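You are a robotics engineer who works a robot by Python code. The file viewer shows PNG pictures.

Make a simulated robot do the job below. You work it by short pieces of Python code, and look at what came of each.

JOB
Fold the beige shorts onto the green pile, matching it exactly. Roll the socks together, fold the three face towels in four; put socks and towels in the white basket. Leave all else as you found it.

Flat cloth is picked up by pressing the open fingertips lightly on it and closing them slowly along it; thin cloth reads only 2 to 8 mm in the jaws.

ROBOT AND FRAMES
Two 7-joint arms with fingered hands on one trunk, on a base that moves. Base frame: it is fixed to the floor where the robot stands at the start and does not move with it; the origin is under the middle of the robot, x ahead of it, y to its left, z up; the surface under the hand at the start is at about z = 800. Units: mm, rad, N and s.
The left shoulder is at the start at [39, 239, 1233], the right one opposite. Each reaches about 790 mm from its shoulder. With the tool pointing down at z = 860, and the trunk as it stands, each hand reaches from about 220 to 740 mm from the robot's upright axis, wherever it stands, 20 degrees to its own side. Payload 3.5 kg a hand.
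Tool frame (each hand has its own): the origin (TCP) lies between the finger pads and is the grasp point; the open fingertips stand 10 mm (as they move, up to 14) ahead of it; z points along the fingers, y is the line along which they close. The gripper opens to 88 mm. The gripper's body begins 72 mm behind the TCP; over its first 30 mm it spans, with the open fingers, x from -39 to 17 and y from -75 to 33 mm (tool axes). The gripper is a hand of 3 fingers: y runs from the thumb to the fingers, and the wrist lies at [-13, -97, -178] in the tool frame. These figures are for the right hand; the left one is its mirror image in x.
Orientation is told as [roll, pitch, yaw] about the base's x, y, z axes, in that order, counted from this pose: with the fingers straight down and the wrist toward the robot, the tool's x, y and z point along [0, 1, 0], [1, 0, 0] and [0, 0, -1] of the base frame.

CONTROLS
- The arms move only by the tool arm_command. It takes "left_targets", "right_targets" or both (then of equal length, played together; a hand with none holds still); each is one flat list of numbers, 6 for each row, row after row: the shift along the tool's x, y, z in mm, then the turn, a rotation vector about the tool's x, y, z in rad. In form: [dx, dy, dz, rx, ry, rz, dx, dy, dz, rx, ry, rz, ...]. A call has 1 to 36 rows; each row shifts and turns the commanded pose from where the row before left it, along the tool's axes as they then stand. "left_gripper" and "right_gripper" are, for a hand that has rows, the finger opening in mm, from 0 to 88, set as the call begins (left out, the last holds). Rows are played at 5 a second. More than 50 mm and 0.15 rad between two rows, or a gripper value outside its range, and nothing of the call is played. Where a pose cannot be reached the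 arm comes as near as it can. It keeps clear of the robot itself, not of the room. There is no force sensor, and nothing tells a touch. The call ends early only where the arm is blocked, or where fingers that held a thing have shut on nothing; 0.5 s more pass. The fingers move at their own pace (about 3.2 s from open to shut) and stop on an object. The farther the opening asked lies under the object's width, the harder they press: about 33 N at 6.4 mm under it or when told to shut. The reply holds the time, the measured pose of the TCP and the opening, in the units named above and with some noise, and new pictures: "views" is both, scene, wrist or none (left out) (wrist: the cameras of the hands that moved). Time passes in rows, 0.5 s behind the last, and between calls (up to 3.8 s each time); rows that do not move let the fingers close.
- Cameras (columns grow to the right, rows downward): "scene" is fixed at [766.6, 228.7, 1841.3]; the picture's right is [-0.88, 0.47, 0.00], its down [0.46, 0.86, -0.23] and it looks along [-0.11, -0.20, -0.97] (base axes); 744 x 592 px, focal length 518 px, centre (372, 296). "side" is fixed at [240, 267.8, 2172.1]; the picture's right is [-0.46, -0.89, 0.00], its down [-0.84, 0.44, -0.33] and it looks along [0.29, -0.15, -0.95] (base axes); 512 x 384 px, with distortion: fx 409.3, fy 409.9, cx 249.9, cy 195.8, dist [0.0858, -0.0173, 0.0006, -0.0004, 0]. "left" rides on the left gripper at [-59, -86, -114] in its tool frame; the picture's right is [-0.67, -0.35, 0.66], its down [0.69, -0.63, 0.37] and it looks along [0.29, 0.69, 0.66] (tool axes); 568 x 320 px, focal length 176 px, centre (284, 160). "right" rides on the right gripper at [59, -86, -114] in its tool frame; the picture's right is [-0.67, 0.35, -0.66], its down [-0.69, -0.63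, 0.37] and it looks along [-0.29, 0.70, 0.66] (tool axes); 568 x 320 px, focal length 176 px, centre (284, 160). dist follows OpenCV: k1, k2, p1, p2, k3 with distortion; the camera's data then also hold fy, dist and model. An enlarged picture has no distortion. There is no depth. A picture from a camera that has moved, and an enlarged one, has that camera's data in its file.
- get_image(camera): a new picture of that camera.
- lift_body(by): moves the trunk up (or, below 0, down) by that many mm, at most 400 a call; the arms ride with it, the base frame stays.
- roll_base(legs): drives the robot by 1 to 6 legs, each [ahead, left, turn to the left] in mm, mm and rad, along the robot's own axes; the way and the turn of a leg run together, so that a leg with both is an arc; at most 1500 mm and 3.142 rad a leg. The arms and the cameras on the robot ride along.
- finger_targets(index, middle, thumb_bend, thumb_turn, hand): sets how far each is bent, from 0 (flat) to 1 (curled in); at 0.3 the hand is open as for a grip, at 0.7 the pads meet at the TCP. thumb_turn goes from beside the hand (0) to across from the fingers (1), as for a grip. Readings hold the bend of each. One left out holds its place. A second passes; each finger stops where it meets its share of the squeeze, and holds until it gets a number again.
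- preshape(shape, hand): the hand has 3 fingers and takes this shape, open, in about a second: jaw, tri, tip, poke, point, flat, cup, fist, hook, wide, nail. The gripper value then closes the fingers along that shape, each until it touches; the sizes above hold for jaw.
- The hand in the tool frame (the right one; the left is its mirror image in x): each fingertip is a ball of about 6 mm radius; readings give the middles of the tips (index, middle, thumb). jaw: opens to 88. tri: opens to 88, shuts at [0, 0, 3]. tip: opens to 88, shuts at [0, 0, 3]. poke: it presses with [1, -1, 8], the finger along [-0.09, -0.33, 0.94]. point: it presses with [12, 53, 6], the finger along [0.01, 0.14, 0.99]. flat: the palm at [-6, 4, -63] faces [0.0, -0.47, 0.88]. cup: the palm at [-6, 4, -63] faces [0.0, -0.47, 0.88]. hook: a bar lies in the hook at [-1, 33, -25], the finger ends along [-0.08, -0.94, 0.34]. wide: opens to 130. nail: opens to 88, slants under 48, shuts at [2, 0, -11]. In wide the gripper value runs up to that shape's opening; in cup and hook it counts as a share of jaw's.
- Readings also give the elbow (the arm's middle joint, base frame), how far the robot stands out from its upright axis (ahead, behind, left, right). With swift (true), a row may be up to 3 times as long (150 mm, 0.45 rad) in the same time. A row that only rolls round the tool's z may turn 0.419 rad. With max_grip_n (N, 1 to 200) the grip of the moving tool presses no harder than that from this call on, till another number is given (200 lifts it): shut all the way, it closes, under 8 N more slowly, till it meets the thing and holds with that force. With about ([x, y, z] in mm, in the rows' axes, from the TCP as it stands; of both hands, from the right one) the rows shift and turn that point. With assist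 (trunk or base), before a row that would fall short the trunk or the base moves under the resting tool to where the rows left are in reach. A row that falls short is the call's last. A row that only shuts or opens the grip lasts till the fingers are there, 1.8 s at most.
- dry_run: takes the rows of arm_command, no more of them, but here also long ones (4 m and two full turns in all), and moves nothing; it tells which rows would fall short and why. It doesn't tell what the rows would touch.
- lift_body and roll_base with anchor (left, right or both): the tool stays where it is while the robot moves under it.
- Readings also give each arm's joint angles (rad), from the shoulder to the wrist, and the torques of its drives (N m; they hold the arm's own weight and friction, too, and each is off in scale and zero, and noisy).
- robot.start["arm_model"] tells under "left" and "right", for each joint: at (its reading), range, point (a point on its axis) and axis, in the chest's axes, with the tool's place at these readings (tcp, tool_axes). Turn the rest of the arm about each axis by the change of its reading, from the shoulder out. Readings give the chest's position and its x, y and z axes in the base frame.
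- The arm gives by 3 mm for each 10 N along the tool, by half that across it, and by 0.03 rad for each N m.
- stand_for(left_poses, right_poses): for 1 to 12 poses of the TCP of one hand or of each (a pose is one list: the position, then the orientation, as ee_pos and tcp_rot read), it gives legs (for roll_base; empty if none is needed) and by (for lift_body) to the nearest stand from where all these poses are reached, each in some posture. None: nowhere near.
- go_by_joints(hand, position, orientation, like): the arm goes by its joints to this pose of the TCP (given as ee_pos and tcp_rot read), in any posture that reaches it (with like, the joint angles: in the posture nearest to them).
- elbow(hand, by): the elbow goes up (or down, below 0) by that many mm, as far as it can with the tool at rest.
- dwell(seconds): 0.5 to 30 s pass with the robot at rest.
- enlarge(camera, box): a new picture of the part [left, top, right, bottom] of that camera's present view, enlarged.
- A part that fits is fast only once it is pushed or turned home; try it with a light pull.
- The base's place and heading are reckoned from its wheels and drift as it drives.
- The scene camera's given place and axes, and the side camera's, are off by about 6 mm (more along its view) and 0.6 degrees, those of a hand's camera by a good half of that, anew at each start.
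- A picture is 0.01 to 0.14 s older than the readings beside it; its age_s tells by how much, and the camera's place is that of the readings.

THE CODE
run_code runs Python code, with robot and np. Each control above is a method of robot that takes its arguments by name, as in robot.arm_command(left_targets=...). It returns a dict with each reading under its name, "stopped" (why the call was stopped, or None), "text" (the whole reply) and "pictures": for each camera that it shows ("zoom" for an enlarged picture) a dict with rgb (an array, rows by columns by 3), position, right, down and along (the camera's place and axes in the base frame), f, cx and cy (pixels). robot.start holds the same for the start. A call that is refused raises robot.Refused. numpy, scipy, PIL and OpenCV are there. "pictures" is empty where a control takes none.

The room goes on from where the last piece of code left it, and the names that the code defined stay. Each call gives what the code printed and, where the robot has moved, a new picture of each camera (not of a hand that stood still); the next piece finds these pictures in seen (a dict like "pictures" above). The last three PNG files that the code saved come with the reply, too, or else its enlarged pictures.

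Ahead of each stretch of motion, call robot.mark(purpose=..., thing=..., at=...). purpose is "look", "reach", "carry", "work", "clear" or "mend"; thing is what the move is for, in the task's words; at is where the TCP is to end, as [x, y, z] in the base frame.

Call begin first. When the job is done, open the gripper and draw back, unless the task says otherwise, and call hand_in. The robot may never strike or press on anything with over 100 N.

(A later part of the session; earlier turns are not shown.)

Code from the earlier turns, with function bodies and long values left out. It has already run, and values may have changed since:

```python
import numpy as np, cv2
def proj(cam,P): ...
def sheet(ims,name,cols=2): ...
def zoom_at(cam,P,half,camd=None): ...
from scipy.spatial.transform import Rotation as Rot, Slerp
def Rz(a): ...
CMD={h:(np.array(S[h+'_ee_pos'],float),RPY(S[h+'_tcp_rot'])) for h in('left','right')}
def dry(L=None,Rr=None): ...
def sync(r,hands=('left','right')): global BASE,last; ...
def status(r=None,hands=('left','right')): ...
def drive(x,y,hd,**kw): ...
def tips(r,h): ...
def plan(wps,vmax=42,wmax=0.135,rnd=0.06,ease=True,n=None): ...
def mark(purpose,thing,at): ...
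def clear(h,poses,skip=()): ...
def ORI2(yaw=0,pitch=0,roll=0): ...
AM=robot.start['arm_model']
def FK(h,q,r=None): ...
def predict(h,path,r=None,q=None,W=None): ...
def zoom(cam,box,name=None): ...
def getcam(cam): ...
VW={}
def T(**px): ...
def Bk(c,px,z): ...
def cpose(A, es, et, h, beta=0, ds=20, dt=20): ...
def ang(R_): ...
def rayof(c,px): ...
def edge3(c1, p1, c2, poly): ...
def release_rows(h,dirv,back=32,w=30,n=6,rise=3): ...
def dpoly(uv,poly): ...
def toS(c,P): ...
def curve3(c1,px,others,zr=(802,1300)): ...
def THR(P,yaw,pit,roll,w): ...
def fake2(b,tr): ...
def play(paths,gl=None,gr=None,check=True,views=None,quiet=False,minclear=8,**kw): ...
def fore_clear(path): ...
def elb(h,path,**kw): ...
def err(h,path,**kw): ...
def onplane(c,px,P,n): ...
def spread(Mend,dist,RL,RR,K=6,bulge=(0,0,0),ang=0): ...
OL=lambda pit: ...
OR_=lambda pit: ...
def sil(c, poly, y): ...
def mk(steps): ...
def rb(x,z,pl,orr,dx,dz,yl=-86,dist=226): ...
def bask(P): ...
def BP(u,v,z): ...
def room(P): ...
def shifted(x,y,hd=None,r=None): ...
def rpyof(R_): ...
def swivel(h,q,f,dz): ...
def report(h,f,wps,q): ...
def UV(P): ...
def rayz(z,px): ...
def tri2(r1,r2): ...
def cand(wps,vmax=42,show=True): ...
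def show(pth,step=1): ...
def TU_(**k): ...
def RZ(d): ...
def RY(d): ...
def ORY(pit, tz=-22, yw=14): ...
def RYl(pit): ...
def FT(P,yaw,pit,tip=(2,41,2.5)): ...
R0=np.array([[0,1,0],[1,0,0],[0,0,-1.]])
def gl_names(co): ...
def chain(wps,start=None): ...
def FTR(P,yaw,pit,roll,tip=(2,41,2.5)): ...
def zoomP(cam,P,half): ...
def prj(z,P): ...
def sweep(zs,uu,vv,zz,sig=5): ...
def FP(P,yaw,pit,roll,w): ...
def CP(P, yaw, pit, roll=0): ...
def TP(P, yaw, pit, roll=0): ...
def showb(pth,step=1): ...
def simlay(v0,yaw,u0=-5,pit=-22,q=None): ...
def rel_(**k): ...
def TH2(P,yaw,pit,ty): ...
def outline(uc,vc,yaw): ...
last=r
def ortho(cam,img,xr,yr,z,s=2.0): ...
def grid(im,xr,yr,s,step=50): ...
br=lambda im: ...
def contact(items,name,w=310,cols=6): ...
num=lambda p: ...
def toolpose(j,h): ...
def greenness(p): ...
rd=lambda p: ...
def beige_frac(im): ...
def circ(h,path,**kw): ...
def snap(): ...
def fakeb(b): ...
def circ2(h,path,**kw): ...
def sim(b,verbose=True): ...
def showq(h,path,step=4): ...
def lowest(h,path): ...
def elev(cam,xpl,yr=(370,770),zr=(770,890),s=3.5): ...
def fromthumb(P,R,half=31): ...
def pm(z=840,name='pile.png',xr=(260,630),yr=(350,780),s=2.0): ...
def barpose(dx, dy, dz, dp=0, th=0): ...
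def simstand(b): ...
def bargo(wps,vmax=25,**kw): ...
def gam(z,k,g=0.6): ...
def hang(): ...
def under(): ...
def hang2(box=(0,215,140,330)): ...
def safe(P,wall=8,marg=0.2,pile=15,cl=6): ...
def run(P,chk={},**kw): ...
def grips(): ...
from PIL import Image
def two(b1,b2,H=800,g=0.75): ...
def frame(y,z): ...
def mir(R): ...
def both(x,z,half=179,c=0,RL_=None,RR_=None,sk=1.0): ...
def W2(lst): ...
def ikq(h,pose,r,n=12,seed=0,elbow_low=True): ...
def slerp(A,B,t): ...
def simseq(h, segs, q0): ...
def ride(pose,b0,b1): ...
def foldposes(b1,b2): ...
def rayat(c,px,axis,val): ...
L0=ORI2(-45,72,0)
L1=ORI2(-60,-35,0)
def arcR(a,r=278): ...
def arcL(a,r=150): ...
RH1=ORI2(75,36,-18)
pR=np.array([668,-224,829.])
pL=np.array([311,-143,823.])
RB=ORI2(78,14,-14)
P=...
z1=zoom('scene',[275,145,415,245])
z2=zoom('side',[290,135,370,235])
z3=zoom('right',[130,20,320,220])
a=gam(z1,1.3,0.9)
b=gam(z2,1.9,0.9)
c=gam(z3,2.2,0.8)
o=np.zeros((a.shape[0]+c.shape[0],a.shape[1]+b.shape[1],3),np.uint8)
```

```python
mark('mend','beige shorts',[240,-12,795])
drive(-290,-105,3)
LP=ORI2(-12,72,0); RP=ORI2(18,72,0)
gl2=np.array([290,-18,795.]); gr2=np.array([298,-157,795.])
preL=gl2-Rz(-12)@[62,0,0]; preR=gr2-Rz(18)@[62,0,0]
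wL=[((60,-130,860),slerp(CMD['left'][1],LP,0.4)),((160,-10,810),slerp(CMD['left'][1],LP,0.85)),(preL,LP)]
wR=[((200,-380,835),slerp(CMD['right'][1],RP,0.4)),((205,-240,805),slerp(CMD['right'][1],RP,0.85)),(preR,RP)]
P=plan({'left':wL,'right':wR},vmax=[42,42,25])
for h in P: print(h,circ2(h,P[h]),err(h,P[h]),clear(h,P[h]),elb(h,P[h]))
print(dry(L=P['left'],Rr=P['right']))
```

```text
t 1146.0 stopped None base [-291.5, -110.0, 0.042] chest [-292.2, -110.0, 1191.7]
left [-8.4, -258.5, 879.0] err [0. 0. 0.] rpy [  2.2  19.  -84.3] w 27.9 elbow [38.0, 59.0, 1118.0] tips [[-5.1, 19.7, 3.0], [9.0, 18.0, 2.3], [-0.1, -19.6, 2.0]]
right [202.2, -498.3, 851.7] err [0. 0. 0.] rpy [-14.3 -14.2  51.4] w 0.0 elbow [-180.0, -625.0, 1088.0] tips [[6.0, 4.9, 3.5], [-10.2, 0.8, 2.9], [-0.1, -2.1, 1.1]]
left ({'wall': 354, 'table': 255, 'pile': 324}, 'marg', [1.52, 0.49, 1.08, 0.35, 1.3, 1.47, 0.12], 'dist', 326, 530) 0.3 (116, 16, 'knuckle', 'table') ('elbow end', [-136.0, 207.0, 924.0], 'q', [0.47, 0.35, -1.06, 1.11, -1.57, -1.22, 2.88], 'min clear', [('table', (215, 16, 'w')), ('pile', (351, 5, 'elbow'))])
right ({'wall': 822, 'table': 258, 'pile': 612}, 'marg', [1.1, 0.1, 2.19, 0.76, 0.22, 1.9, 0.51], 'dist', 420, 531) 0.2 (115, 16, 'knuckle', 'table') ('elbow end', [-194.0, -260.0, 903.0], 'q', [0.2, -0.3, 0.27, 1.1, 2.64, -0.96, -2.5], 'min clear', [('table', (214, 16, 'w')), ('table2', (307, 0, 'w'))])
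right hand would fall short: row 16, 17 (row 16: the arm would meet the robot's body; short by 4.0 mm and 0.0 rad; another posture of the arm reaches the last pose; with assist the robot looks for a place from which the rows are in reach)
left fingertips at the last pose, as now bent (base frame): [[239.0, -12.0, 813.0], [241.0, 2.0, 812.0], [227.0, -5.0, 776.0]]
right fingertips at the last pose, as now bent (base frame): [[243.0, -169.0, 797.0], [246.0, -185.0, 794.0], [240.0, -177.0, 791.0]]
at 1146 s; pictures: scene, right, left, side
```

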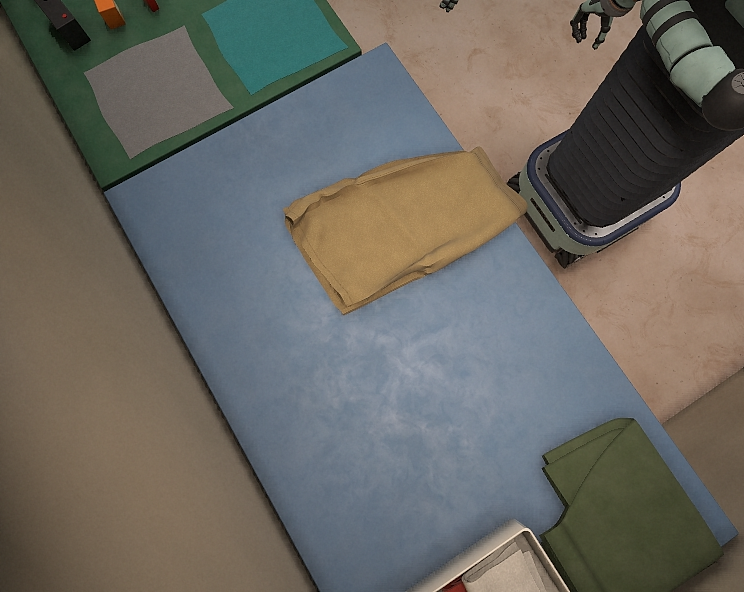

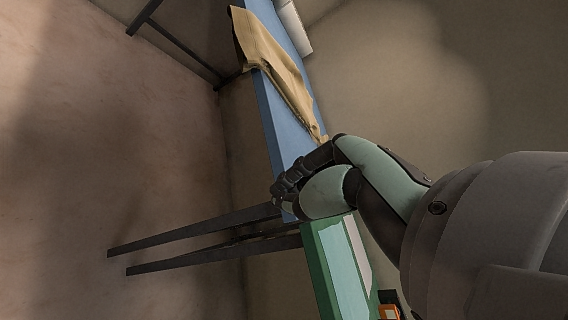

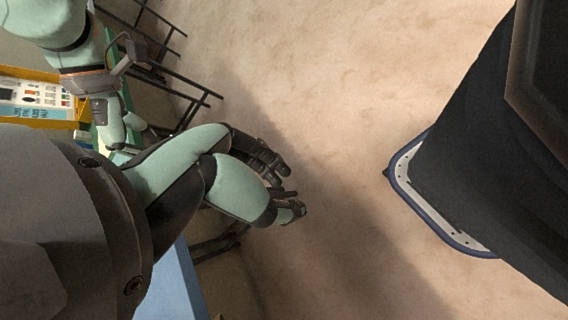

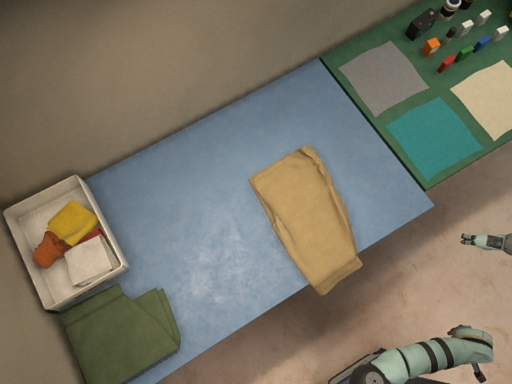

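```python
LP=ORI2(-12,68,0); RP=ORI2(18,68,0)
best=[]
for yl,pl0,yr,pr0 in [(-15,0,10,0),(-5,5,5,5),(-25,10,20,10),(-10,15,0,0)]:
    wL=[((90,-70,860),ORI2(yl,pl0,0)),((170,0,820),ORI2(-10,38,0)),(preL,LP)]
    wR=[((170,-320,840),ORI2(yr,pr0,0)),((195,-235,815),ORI2(12,38,0)),(preR,RP)]
    P=plan({'left':wL,'right':wR},vmax=[42,42,25])
    print(yl,pl0,yr,pr0,len(P['left']))
    for h in P: print('  ',h,circ2(h,P[h])[1:],err(h,P[h]),predict(h,P[h])[-1][0].round(2))
    print('  ',dry(L=P['left'],Rr=P['right'])[:200])
```

```text
-15 0 10 0 20
   left ('marg', [1.53, 0.49, 0.95, 0.38, 1.35, 1.21, 0.11], 'dist', 335, 517) 0.3 [ 0.73  0.47 -1.55  1.2  -0.92 -1.52  2.89]
   right ('marg', [1.22, 0.63, 1.83, 0.46, 0.83, 1.51, 0.16], 'dist', 354, 517) 0.2 [ 0.31  0.29 -0.73  1.2  -1.98 -0.88  2.84]
   every row is in reach
left fingertips at the last pose, as now bent (base frame): [[240.0, -13.0, 812.0], [242.0, 1.0, 811.0], [226.0, -4.0, 776.0]]
right fingertips at the last pose, as now bent (bas
-5 5 5 5 21
   left ('marg', [1.53, 0.48, 0.81, 0.38, 1.35, 1.0, 0.08], 'dist', 334, 517) 0.2 [ 0.78  0.47 -1.63  1.2  -0.84 -1.58  2.93]
   right ('marg', [1.21, 0.61, 1.83, 0.44, 0.83, 1.48, 0.16], 'dist', 348, 517) 0.4 [ 0.3   0.29 -0.73  1.2  -1.98 -0.88  2.84]
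   every row is in reach
left fingertips at the last pose, as now bent (base frame): [[240.0, -12.0, 812.0], [242.0, 2.0, 811.0], [226.0, -4.0, 776.0]]
right fingertips at the last pose, as now bent (bas
-25 10 20 10 19
   left ('marg', [1.53, 0.49, 1.09, 0.33, 1.35, 1.38, 0.17], 'dist', 323, 517) 0.3 [ 0.64  0.46 -1.4   1.2  -1.1  -1.4   2.83]
   right ('marg', [1.13, 0.13, 1.9, 0.46, 0.83, 1.81, 2.02], 'dist', 353, 519) 0.3 [ 0.15 -0.27  0.17  1.19 -0.93  0.79  0.21]
   every row is in reach
left fingertips at the last pose, as now bent (base frame): [[240.0, -12.0, 812.0], [242.0, 1.0, 811.0], [226.0, -4.0, 776.0]]
right fingertips at the last pose, as now bent (bas
-10 15 0 0 22
   left ('marg', [1.53, 0.48, 0.91, 0.33, 1.35, 1.04, 0.1], 'dist', 323, 517) 0.3 [ 0.75  0.47 -1.58  1.2  -0.89 -1.54  2.9 ]
   right ('marg', [1.3, 0.72, 1.77, 0.45, 0.83, 1.33, 0.18], 'dist', 351, 517) 0.3 [ 0.33  0.32 -0.8   1.2  -1.88 -0.92  2.82]
   every row is in reach
left fingertips at the last pose, as now bent (base frame): [[240.0, -12.0, 812.0], [242.0, 1.0, 811.0], [226.0, -4.0, 776.0]]
right fingertips at the last pose, as now bent (bas
at 1146 s; pictures: scene, side
```

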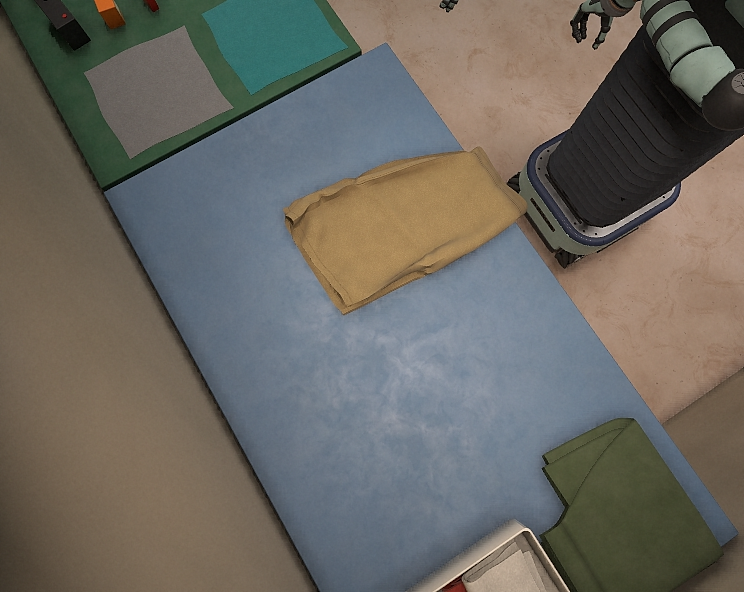

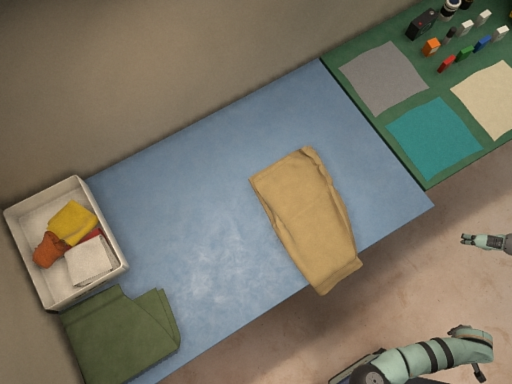

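```python
def rpy(R): return Rot.from_matrix(R@R0.T).as_euler('xyz').tolist()
def jway(h,q1):
    q0=np.array(last[h+'_joint angles']); poses=[FK(h,q0+(np.array(q1)-q0)*t,last)[:2] for t in np.linspace(0,1,21)]
    return poses
QS={}
for h,pose in (('left',(preL,LP)),('right',(preR,RP))):
    for q0 in ([0.3,0.25,-0.4,1.2,-0.3,0.9,-0.2],[0.3,0.4,-0.7,1.2,0,0.9,0]):
        o=predict(h,[pose]*8,q=q0); q,J=o[-1]
        w=jway(h,q); print(h,q.round(2),J[3].round(),'clear',clear(h,w),'\n   ',[p[0].round().astype(int).tolist() for p in w[::3]])
        QS[h]=q
print(rpy(LP),np.degrees(rpy(CMD['left'][1])))
```

```text
left [ 0.16 -0.04 -0.24  1.18 -0.13  0.68 -0.25] [-218.  114.  891.] clear (96, 18, 'thumb', 'table') 
    [[-10, -258, 881], [11, -332, 911], [70, -365, 948], [150, -346, 967], [224, -281, 954], [265, -183, 908], [260, -74, 843]]
left [ 0.18  0.04 -0.35  1.18  0.1   0.7  -0.39] [-212.  133.  891.] clear (100, 18, 'thumb', 'table') 
    [[-10, -258, 881], [8, -325, 904], [62, -357, 934], [137, -343, 949], [209, -283, 936], [253, -190, 896], [255, -79, 837]]
right [ 0.16  0.   -0.25  1.19 -0.13  0.68 -0.21] [-196. -336.  890.] clear (75, 12, 'knuckle', 'table') 
    [[201, -499, 854], [229, -489, 820], [251, -468, 794], [264, -433, 776], [270, -383, 766], [266, -317, 768], [253, -236, 780]]
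right [ 0.18  0.08 -0.36  1.19  0.11  0.69 -0.36] [-188. -355.  891.] clear (75, 11, 'knuckle', 'table') 
    [[201, -499, 854], [227, -488, 819], [246, -465, 790], [260, -428, 770], [265, -376, 761], [263, -311, 763], [252, -233, 777]]
[-8.326672684688674e-17, -1.186823891356144, -0.20943951023931945] [  2.17723962  19.0221988  -84.28209166]
at 1146 s; pictures: none, as the robot has not moved
```

```python
res={}
for h,sg,p1,p2,pre,Rf in (('left',-1,(90,-70,860),(170,0,820),preL,LP),('right',1,(170,-320,840),(195,-235,815),preR,RP)):
    out=[]
    for y1 in (10,25,40):
        for y2 in (10,20,30,40):
            for rl in (0,-15,15):
                w=[(np.array(p1,float),ORI2(sg*y1,5,0)),(np.array(p2,float),ORI2(sg*y2,38,sg*rl)),(pre,Rf)]
                pth=chain(w,CMD[h]); o=predict(h,pth); qs=np.array([x[0] for x in o]); rg=np.array(AM[h]['range']); m=np.minimum(qs-rg[:,0],rg[:,1]-qs).min()
                out.append((round(m,2),y1,y2,rl,qs[-1].round(2).tolist()))
    out.sort(reverse=True); res[h]=out
    for o in out[:6]: print(h,o)
```

```text
left (np.float64(0.26), 40, 40, 15, [0.14, -0.14, -0.08, 1.18, -0.46, 0.7, -0.05])
left (np.float64(0.24), 40, 40, -15, [0.38, 0.34, -0.9, 1.2, -1.7, -1.01, 2.76])
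left (np.float64(0.24), 40, 30, -15, [0.49, 0.41, -1.12, 1.2, -1.43, -1.17, 2.77])
left (np.float64(0.24), 40, 20, 0, [0.43, 0.37, -1.0, 1.2, -1.57, -1.08, 2.76])
left (np.float64(0.24), 25, 30, 0, [0.48, 0.41, -1.11, 1.2, -1.44, -1.17, 2.76])
left (np.float64(0.24), 25, 20, 15, [0.41, 0.36, -0.96, 1.2, -1.63, -1.05, 2.76])
right (np.float64(0.57), 40, 40, 15, [0.42, 0.39, -0.97, 1.2, 0.95, 1.05, -0.92])
right (np.float64(0.55), 40, 30, 15, [0.21, 0.15, -0.47, 1.19, 0.32, 0.73, -0.5])
right (np.float64(0.49), 40, 40, 0, [0.19, 0.09, -0.38, 1.19, 0.14, 0.7, -0.38])
right (np.float64(0.49), 25, 40, 15, [0.3, 0.29, -0.73, 1.2, 0.7, 0.87, -0.75])
right (np.float64(0.47), 25, 30, 15, [0.18, 0.07, -0.35, 1.19, 0.09, 0.69, -0.35])
right (np.float64(0.45), 10, 40, 15, [0.22, 0.15, -0.49, 1.19, 0.34, 0.74, -0.51])
at 1146 s; pictures: none, as the robot has not moved
```

```python
mark('mend','beige shorts',preL)
wR=[((170,-320,840),ORI2(30,5,0)),((195,-235,815),ORI2(33,38,12)),(preR,RP)]
wL=[((50,-130,868),slerp(CMD['left'][1],ORI2(-25,25,0),0.45)),((100,-30,850),slerp(CMD['left'][1],ORI2(-25,25,0),0.8)),((140,15,830),ORI2(-25,25,0))]
P=plan({'left':wL,'right':wR},vmax=[42,42,25])
run(P,gl=70,gr=70)
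o=predict('left',[(preL,LP)]*8,q=[0.2,0.15,-0.5,1.2,0.3,0.75,-0.5]); qL=o[-1][0]; w=jway('left',qL)
print(qL.round(2),clear('left',w),[p[0].round().astype(int).tolist() for p in w[::3]])
```

```text
left 16 ({'wall': 315, 'table': 321, 'pile': 325}, 'marg', [1.54, 0.5, 1.1, 0.31, 1.36, 1.47, 1.44], 'dist', 317, 437) 0.3 (176, 15, 'knuckle', 'table')
right 16 ({'wall': 807, 'table': 260, 'pile': 600}, 'marg', [1.29, 0.49, 1.87, 0.53, 0.85, 1.98, 2.05], 'dist', 370, 518) 0.3 (113, 15, 'knuckle', 'table')
t 1150.4 stopped None base [-291.5, -110.0, 0.042] chest [-290.9, -107.5, 1191.2]
left [141.1, 14.5, 829.7] err [ 1.1 -0.5 -0.3] rpy [  0.  -25.  -25.1] w 68.3 elbow [-122.0, 347.0, 1021.0] tips [[-5.2, 41.2, 2.9], [8.9, 39.8, 3.1], [0.4, -41.9, 2.4]]
right [240.5, -177.0, 793.3] err [ 1.5 -0.8 -1.7] rpy [  0.3 -67.8  17.6] w 70.4 elbow [-187.0, -360.0, 891.0] tips [[4.9, 40.8, 3.1], [-10.5, 41.1, 3.1], [-0.5, -41.5, 2.7]]
left tq [8.59, 3.53, 4.54, 3.09, -0.44, 0.18, -0.11] q [0.593, 0.915, -1.159, 2.077, -0.009, -0.913, 1.55]
right tq [4.64, -0.5, 1.04, 5.35, 0.06, 0.4, 0.26] q [0.182, 0.098, -0.387, 1.208, 0.169, 0.693, -0.394]
[ 0.2   0.11 -0.47  1.19  0.31  0.73 -0.54] (114, 20, 'knuckle', 'table') [[139, 15, 832], [149, -21, 818], [162, -52, 814], [179, -72, 817], [199, -77, 823], [218, -65, 823], [230, -34, 812]]
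at 1150 s; pictures: scene, right, left, side
```

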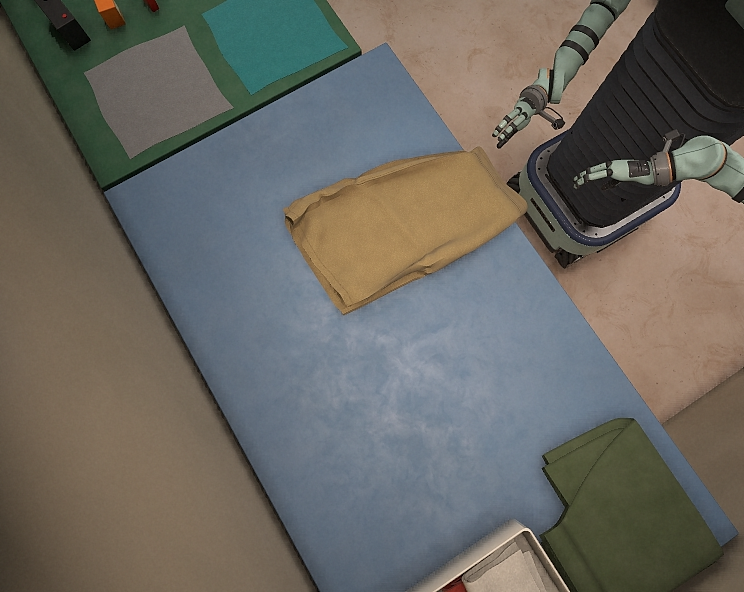

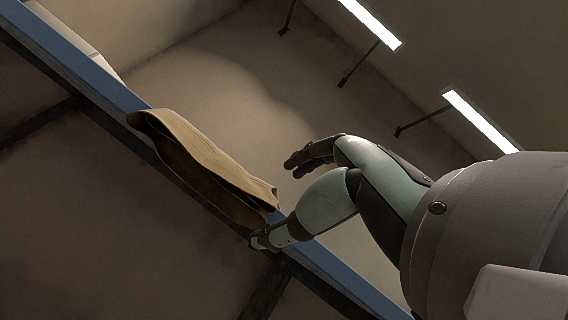

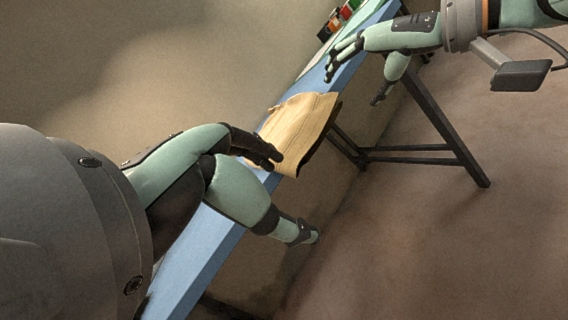

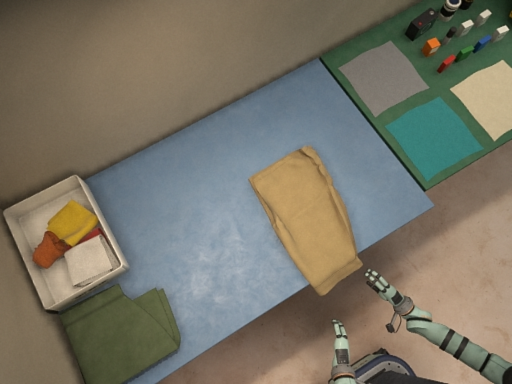

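```python
r=robot.go_by_joints(hand='left',position=[float(x) for x in preL+[-4,0,0]],orientation=rpy(LP),like=[float(x) for x in qL]); sync(r); status(r); print(r['left_joint angles'])
def waistviews(P=(280,-88,785),half=125):
    a=[];VW.clear()
    for i,c in enumerate(('left','right','scene','side')):
        z=zoom_at(c,np.array(P,float),half,getcam(c)); k=520/z['rgb'].shape[0]; im=gam(z,k,0.6 if i<2 else 0.85); pad=np.zeros((520,925,3),np.uint8); pad[:im.shape[0],:im.shape[1]]=im[:520,:925]; a.append(pad); VW[c]=(z,k,(i%2)*925,(i//2)*520)
    sheet(a,'z.png')
waistviews()
```

```text
t 1152.5 stopped None base [-291.5, -110.0, 0.042] chest [-291.5, -108.2, 1191.7]
left [225.4, -5.3, 795.0] err [0. 0. 0.] rpy [  0.3 -67.9 -12.3] w 68.3 elbow [-210.0, 153.0, 891.0] tips [[-5.2, 41.2, 2.9], [8.9, 39.8, 3.1], [0.4, -41.9, 2.4]]
right [240.3, -176.7, 793.4] err [0. 0. 0.] rpy [  0.4 -67.8  17.5] w 70.4 elbow [-187.0, -359.0, 891.0] tips [[4.9, 40.8, 3.1], [-10.5, 41.1, 3.1], [-0.5, -41.5, 2.7]]
[0.183, 0.11, -0.468, 1.222, 0.318, 0.721, -0.545]
at 1152 s; pictures: scene, left, side, z.png
```

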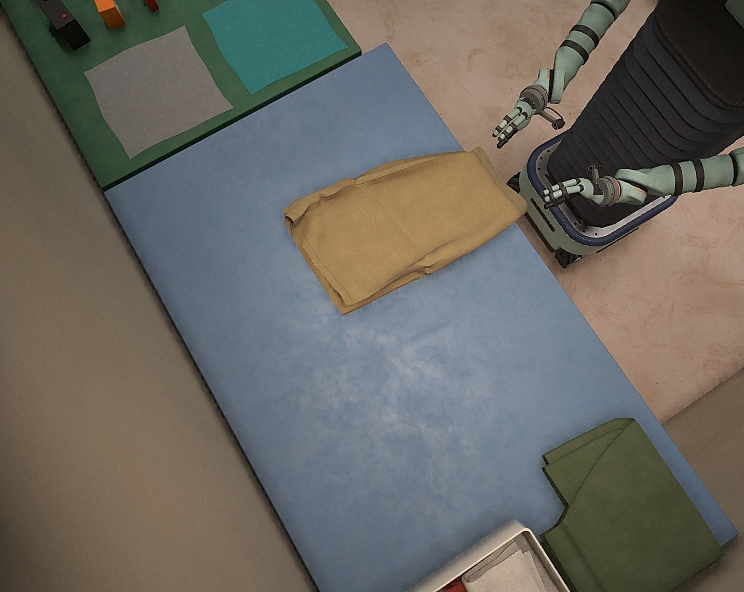

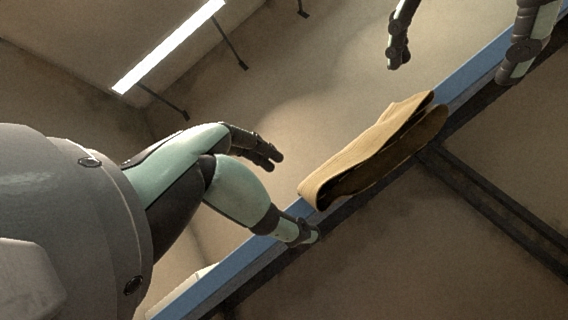

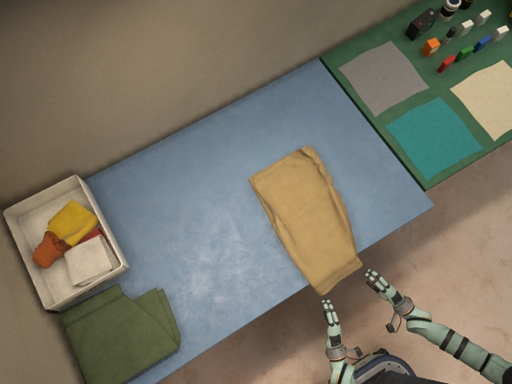

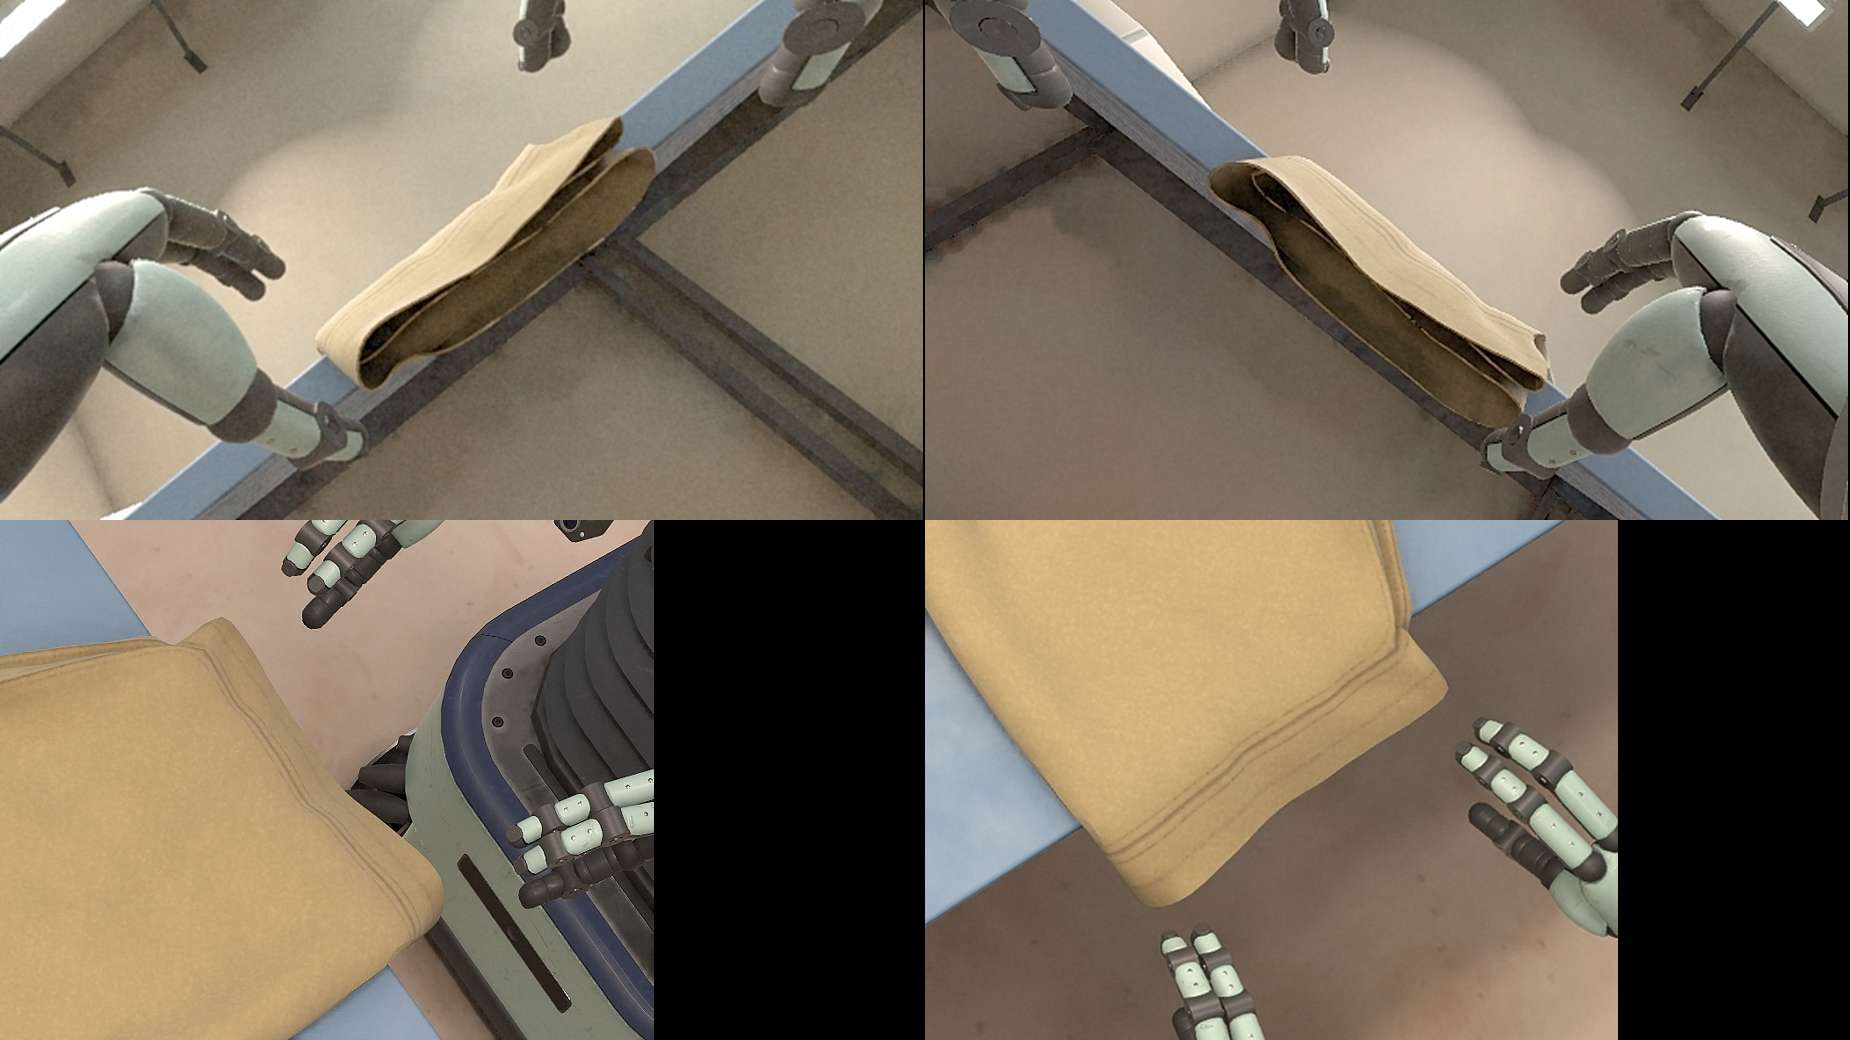

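```python
print('upper corner',T(left=(620,120),right=(1541,385)),T(left=(620,120),right=(1541,385),side=(1448,688),scene=(220,619)))
print('lower corner',T(left=(655,155),right=(1521,412)))
print('fold end',T(left=(370,388),right=(1211,180)),'inner fold',T(left=(364,360),right=(1254,176)))
def matchcurve(A,B,ca='left',cb='right'):
    A=np.array(A,float);B=np.array(B,float); t=np.linspace(0,len(B)-1,300); Bd=np.stack([np.interp(t,range(len(B)),B[:,i]) for i in (0,1)],1)
    for a in A:
        rs=[T(**{ca:tuple(a),cb:tuple(b)}) for b in Bd[::3]]; i=int(np.argmin([max(r[1]) for r in rs])); print('  ',a,rs[i][0],max(rs[i][1]))
print('table edge', rayat('left',(760,5),2,800),rayat('left',(300,378),2,800),rayat('right',(1700,505),2,800))
for y in (-20,-150):
    pass
for nm,c,pts in (('bottom L','left',[(380,388),(410,358),(440,352),(500,318),(560,275),(610,232),(645,192)]),('bottom R','right',[(1215,195),(1260,225),(1280,268),(1330,325),(1400,385),(1470,420),(1510,428)]),('top R','right',[(1260,165),(1330,235),(1400,295),(1480,340),(1535,378)])):
    for px in pts:
        out=[]
        for L in (45,55):
            xs=np.arange(250,315,1.0); ps=np.array([rayat(c,px,0,x) for x in xs]); d=np.hypot(334-0.052*(ps[:,1]+503)-ps[:,0],800-ps[:,2]); out.append(ps[np.argmin(abs(d-L))].tolist())
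        print(nm,px,out)
```

```text
upper corner (array([ 290.1, -186.4,  792. ]), [3.3, 3.3]) (array([ 283.2, -183.9,  790.7]), [4.0, 3.6, 1.7, 1.0])
lower corner (array([ 298.2, -187.3,  773.2]), [0.1, 0.1])
fold end (array([275.4,  -9.5, 767.9]), [2.2, 2.2]) inner fold (array([281.6, -15.1, 781. ]), [1.6, 1.6])
table edge [ 316.6 -294.6  800. ] [303.2  22.3 800. ] [ 340.  -317.1  800. ]
bottom L (380, 388) [[277.0, -13.0, 767.4], [265.0, -14.3, 766.9]]
bottom L (410, 358) [[276.0, -33.1, 769.5], [264.0, -33.1, 768.7]]
bottom L (440, 352) [[284.0, -45.8, 763.6], [269.0, -44.8, 763.1]]
bottom L (500, 318) [[294.0, -79.0, 758.9], [275.0, -75.0, 758.8]]
bottom L (560, 275) [[299.0, -115.0, 757.4], [279.0, -107.6, 757.4]]
bottom L (610, 232) [[298.0, -145.3, 758.6], [279.0, -135.6, 758.5]]
bottom L (645, 192) [[291.0, -165.7, 762.7], [276.0, -156.3, 762.3]]
bottom R (1215, 195) [[284.0, -10.1, 762.0], [269.0, -21.7, 761.7]]
bottom R (1260, 225) [[283.0, -35.6, 764.1], [269.0, -44.7, 763.6]]
bottom R (1280, 268) [[310.0, -43.3, 754.9], [279.0, -59.8, 755.2]]
bottom R (1330, 325) [[309.0, -83.6, 748.9], [291.0, -89.9, 749.6]]
bottom R (1400, 385) [[313.0, -130.2, 747.5], [296.0, -132.6, 748.2]]
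bottom R (1470, 420) [[311.0, -169.8, 755.4], [284.0, -168.8, 755.6]]
bottom R (1510, 428) [[291.0, -186.6, 763.9], [276.0, -184.8, 763.4]]
top R (1260, 165) [[267.0, -23.6, 783.1], [258.0, -30.6, 781.8]]
top R (1330, 235) [[271.0, -67.1, 779.0], [261.0, -72.2, 777.8]]
top R (1400, 295) [[274.0, -108.2, 778.0], [264.0, -111.1, 776.9]]
top R (1480, 340) [[273.0, -149.6, 784.6], [263.0, -150.2, 783.1]]
top R (1535, 378) [[274.0, -180.4, 786.9], [264.0, -179.4, 785.3]]
at 1152 s; pictures: none, as the robot has not moved
```

```python
for h in ('left','right'):
    for t in tips(last,h):
        print(h,t.round(1),[ (proj(VW[c][0],t)*VW[c][1]+VW[c][2:4]).round().tolist() for c in ('scene','side')])
print('edge scene',Bk('scene',(150,635),800),Bk('scene',(388,965),800),'side',Bk('side',(1412,611),800),Bk('side',(1082,828),800))
print('R index',T(scene=(322,581),side=(1468,755)),'R mid',T(scene=(292,566),side=(1485,729)),'R thumb',T(scene=(316,614),side=(1482,817)))
print('L idx',T(scene=(519,833),side=(1203,938)),'L mid',T(scene=(528,863),side=(1171,944)))
```

```text
left [242.1 -14.3 832.1] [[509.0, 830.0], [1204.0, 920.0]]
left [ 2.447e+02 -4.000e-01  8.307e+02] [[519.0, 859.0], [1175.0, 930.0]]
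left [212.3  -2.  755.3] [[524.0, 891.0], [1186.0, 1004.0]]
right [ 256.2 -166.5  830. ] [[307.0, 580.0], [1468.0, 738.0]]
right [ 261.1 -181.1  830.2] [[282.0, 559.0], [1489.0, 715.0]]
right [ 227.9 -181.1  754. ] [[304.0, 612.0], [1483.0, 800.0]]
edge scene [ 322.5 -188.7  800. ] [310.8   8.6 800. ] side [ 320.9 -185.5  800. ] [305.2   8.5 800. ]
R index (array([ 249.8, -162.9,  829. ]), [0.2, 0.2]) R mid (array([ 256.4, -177.7,  825.5]), [0.2, 0.2]) R thumb (array([ 221.3, -178.1,  750.1]), [0.8, 0.8])
L idx (array([235.7, -11.5, 826.4]), [0.8, 0.8]) L mid (array([240.1,   2.9, 826.7]), [0.8, 0.8])
at 1152 s; pictures: none, as the robot has not moved
```

```python
LP=ORI2(-12,72,0); RP=ORI2(18,72,0)
tl=[(235,-18,753),(300,-32,752),(298,-32,770),(294,-32,787),(301,-32,803),(308,-32,811)]
tr=[(248,-178,742),(313,-163,741),(311,-163,762),(303,-163,783),(311,-163,803),(322,-163,812)]
mark('mend','beige shorts',[312,-32,818])
P=plan({'left':[(fromthumb(p,LP,42),LP) for p in tl],'right':[(fromthumb(p,RP,42),RP) for p in tr]},vmax=[16,14,8,9,8,6])
for h in P: print(h,circ2(h,P[h]),clear(h,P[h]))
run(P,chk=dict(cl=3))
waistviews(P=(300,-95,800))
```

```text
left ({'wall': 435, 'table': 224, 'pile': 321}, 'marg', [1.36, 0.39, 2.08, 0.52, 2.53, 1.79, 2.45], 'dist', 520, 580) (39, 18, 'thumb', 'table')
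right ({'wall': 825, 'table': 221, 'pile': 585}, 'marg', [1.36, 0.41, 2.16, 0.4, 2.67, 1.71, 2.59], 'dist', 523, 586) (33, 18, 'thumb', 'table')
left 19 ({'wall': 435, 'table': 224, 'pile': 321}, 'marg', [1.36, 0.39, 2.08, 0.52, 2.53, 1.79, 2.45], 'dist', 520, 580) 0.5 (39, 18, 'thumb', 'table')
right 19 ({'wall': 825, 'table': 221, 'pile': 585}, 'marg', [1.36, 0.41, 2.16, 0.4, 2.67, 1.71, 2.59], 'dist', 523, 586) 0.3 (33, 18, 'thumb', 'table')
t 1157.4 stopped None base [-291.5, -110.0, 0.042] chest [-290.3, -108.2, 1191.7]
left [317.6, -33.5, 852.4] err [-0.3  0.6  0.5] rpy [ -0.1 -71.9 -11.8] w 67.7 elbow [-126.0, 123.0, 917.0] tips [[-5.2, 41.2, 2.9], [8.9, 39.8, 3.1], [0.4, -41.9, 2.4]]
right [331.6, -159.3, 853.1] err [-0.   0.6  0.2] rpy [ -0.2 -71.9  18.5] w 70.7 elbow [-104.0, -339.0, 917.0] tips [[4.9, 40.8, 3.1], [-10.5, 41.1, 3.1], [-0.5, -41.5, 2.7]]
left tq [10.32, -1.12, 0.81, 4.46, -0.17, 0.53, -0.07] q [0.469, 0.024, -0.393, 0.998, 0.326, 0.717, -0.529]
right tq [7.07, -0.41, 1.39, 5.38, 0.07, 0.5, 0.26] q [0.463, 0.07, -0.325, 1.009, 0.185, 0.684, -0.351]
at 1158 s; pictures: scene, right, left, side, z.png
```

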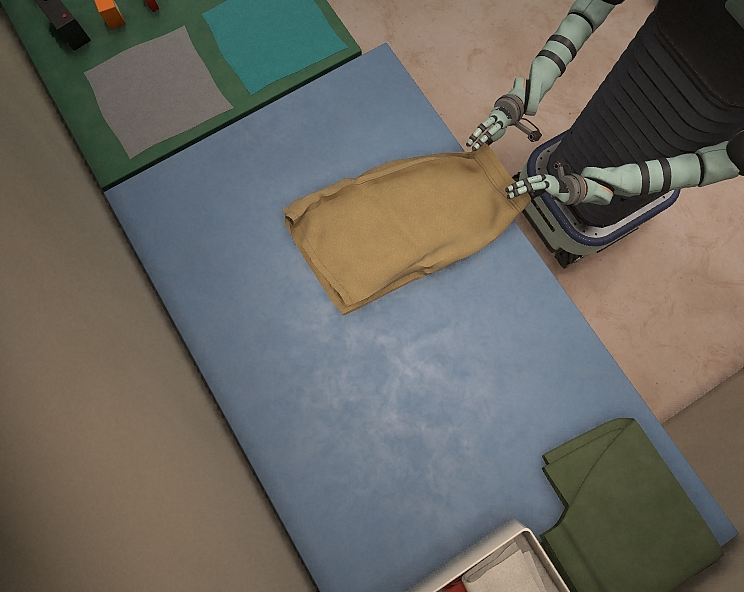

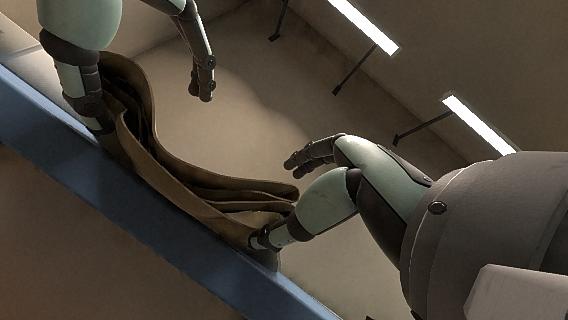

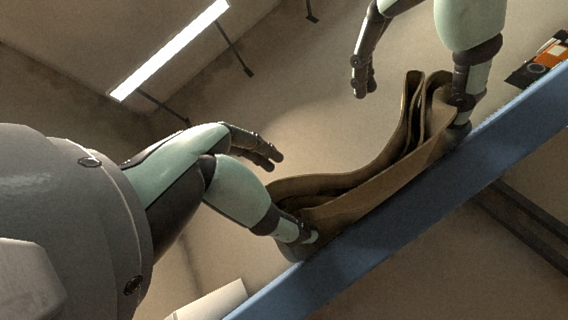

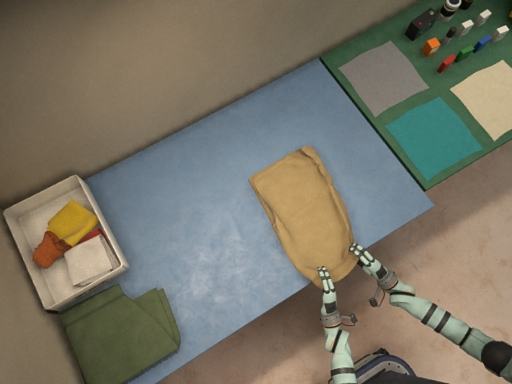

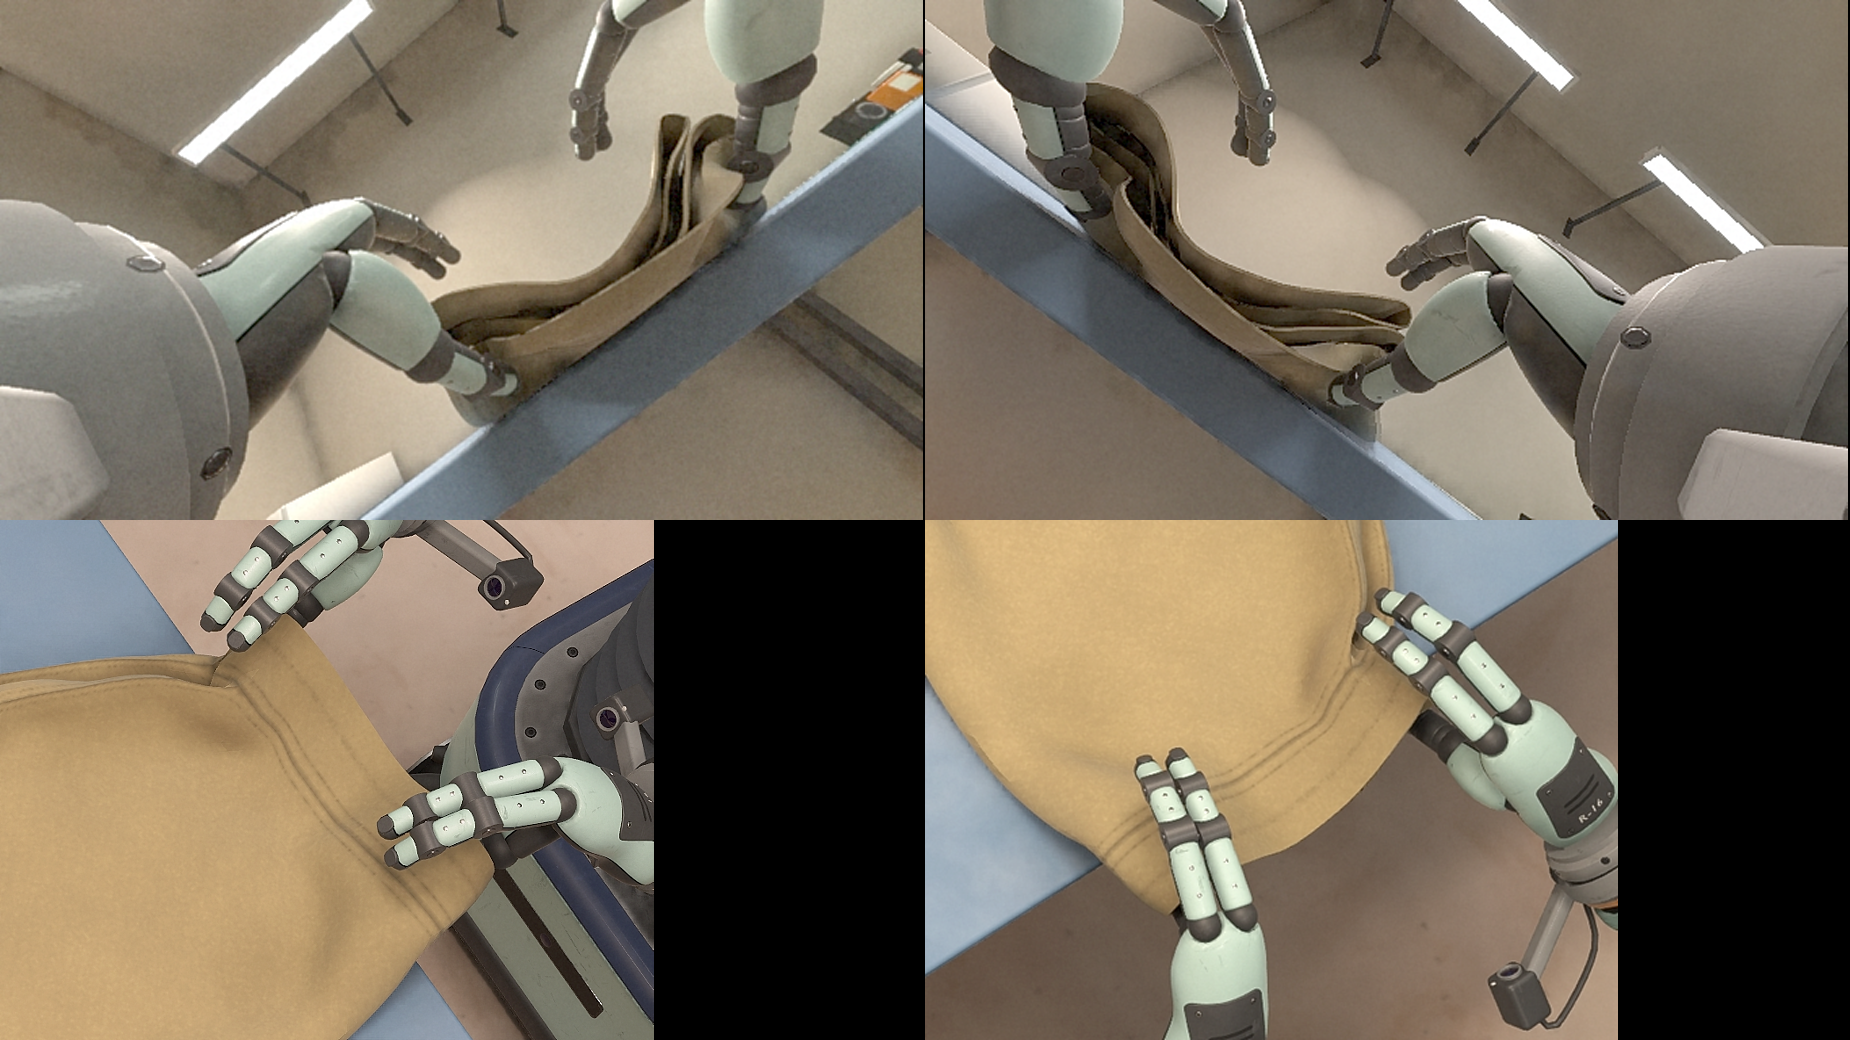

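```python
print('upper corner',T(left=(675,117),right=(1411,312)),T(scene=(289,615),side=(1426,703)))
print('lower corner',T(left=(725,117),right=(1400,345)))
print('band seam side',T(scene=(213,683),side=(1355,660)))
print('fold end',T(scene=(493,870),side=(1200,905)), T(right=(1110,85),left=(435,300)))
print('band seam fold',T(scene=(448,925),side=(1108,866)))
print(tips(last,'left').round(),tips(last,'right').round())
```

```text
upper corner (array([ 310.1, -167.7,  860.1]), [1.5, 1.5]) (array([ 298.1, -159.5,  856.5]), [1.0, 1.0])
lower corner (array([ 299.4, -169.4,  841.4]), [1.9, 1.9])
band seam side (array([ 332.8, -154.6,  824.3]), [2.6, 2.6])
fold end (array([268. , -19.7, 828.1]), [6.8, 6.8]) (array([267.9, -34.6, 844.6]), [3.9, 3.9])
band seam fold (array([303. ,   2.1, 831.9]), [0.6, 0.6])
[[332. -42. 891.]
 [334. -28. 889.]
 [307. -31. 812.]] [[ 345. -150.  891.]
 [ 350. -164.  891.]
 [ 322. -163.  813.]]
at 1158 s; pictures: none, as the robot has not moved
```

```python
tL=np.array([308,-33,810.]); tR=np.array([322,-150,811.])
run(plan({'left':[(fromthumb(tL,LP,42),LP)],'right':[(fromthumb(tR,RP,42),RP)]},vmax=6),chk=dict(cl=3))
hs=np.r_[np.linspace(40,10,12),10,10]
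P={'left':[(fromthumb(tL,LP,x),LP) for x in hs],'right':[(fromthumb(tR,RP,x),RP) for x in hs]}
run(P,gl=0,gr=0,max_grip_n=25,chk=dict(cl=-5))
waistviews(P=(300,-95,810))
```

```text
left 4 ({'wall': 481, 'table': 224, 'pile': 321}, 'marg', [1.64, 0.42, 2.17, 0.92, 2.54, 2.12, 2.48], 'dist', 547, 548) 0.1 (39, 3, 'thumb', 'table')
right 4 ({'wall': 839, 'table': 222, 'pile': 578}, 'marg', [1.63, 0.44, 2.24, 0.92, 2.68, 2.15, 2.62], 'dist', 545, 548) 0.1 (32, 3, 'thumb', 'table')
t 1158.6 stopped None base [-291.5, -110.0, 0.042] chest [-290.3, -108.1, 1191.7]
left [318.2, -34.5, 851.7] err [0.3 0.6 0.8] rpy [ -0.1 -71.9 -11.8] w 67.7 elbow [-125.0, 122.0, 918.0] tips [[-5.2, 41.2, 2.9], [8.9, 39.8, 3.1], [0.4, -41.9, 2.4]]
right [331.2, -145.7, 852.3] err [-0.4  1.2  0.4] rpy [ -0.2 -71.9  18.4] w 70.7 elbow [-102.0, -329.0, 918.0] tips [[4.9, 40.8, 3.1], [-10.5, 41.1, 3.1], [-0.5, -41.5, 2.7]]
left tq [10.16, -1.93, 1.09, 4.58, -0.18, 0.47, -0.09] q [0.475, 0.021, -0.393, 0.988, 0.323, 0.724, -0.529]
right tq [6.97, -1.02, 1.05, 5.47, 0.05, 0.37, 0.27] q [0.476, 0.038, -0.323, 0.983, 0.178, 0.696, -0.375]
left 14 ({'wall': 484, 'table': 223, 'pile': 322}, 'marg', [1.64, 0.42, 2.13, 0.78, 2.55, 1.97, 2.48], 'dist', 548, 562) 0.1 (39, 4, 'thumb', 'table')
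right 14 ({'wall': 840, 'table': 220, 'pile': 578}, 'marg', [1.64, 0.43, 2.22, 0.77, 2.69, 2.0, 2.62], 'dist', 549, 562) 0.2 (31, 2, 'thumb', 'table')
t 1162.1 stopped None base [-291.5, -110.0, 0.042] chest [-290.2, -108.1, 1191.7]
left [308.6, -33.1, 821.1] err [ 0.4 -0.1  0.7] rpy [ -0.1 -71.9 -11.8] w 0.0 elbow [-120.0, 119.0, 920.0] tips [[-5.0, 1.8, 2.9], [10.4, 1.2, 3.4], [0.2, -12.8, 2.9]]
right [321.8, -149.0, 821.9] err [-0.4  0.9  0.5] rpy [ -0.2 -71.9  18.5] w 0.0 elbow [-99.0, -326.0, 920.0] tips [[5.3, 0.9, 2.6], [-10.1, 2.5, 4.0], [0.4, -12.5, 2.3]]
left tq [10.19, -1.64, 1.07, 4.41, -0.07, 0.46, -0.09] q [0.494, 0.016, -0.429, 0.848, 0.271, 0.869, -0.52]
right tq [7.2, -1.0, 0.66, 5.34, 0.04, 0.47, 0.29] q [0.492, 0.035, -0.351, 0.845, 0.133, 0.841, -0.382]
at 1162 s; pictures: scene, right, left, side, z.png
```

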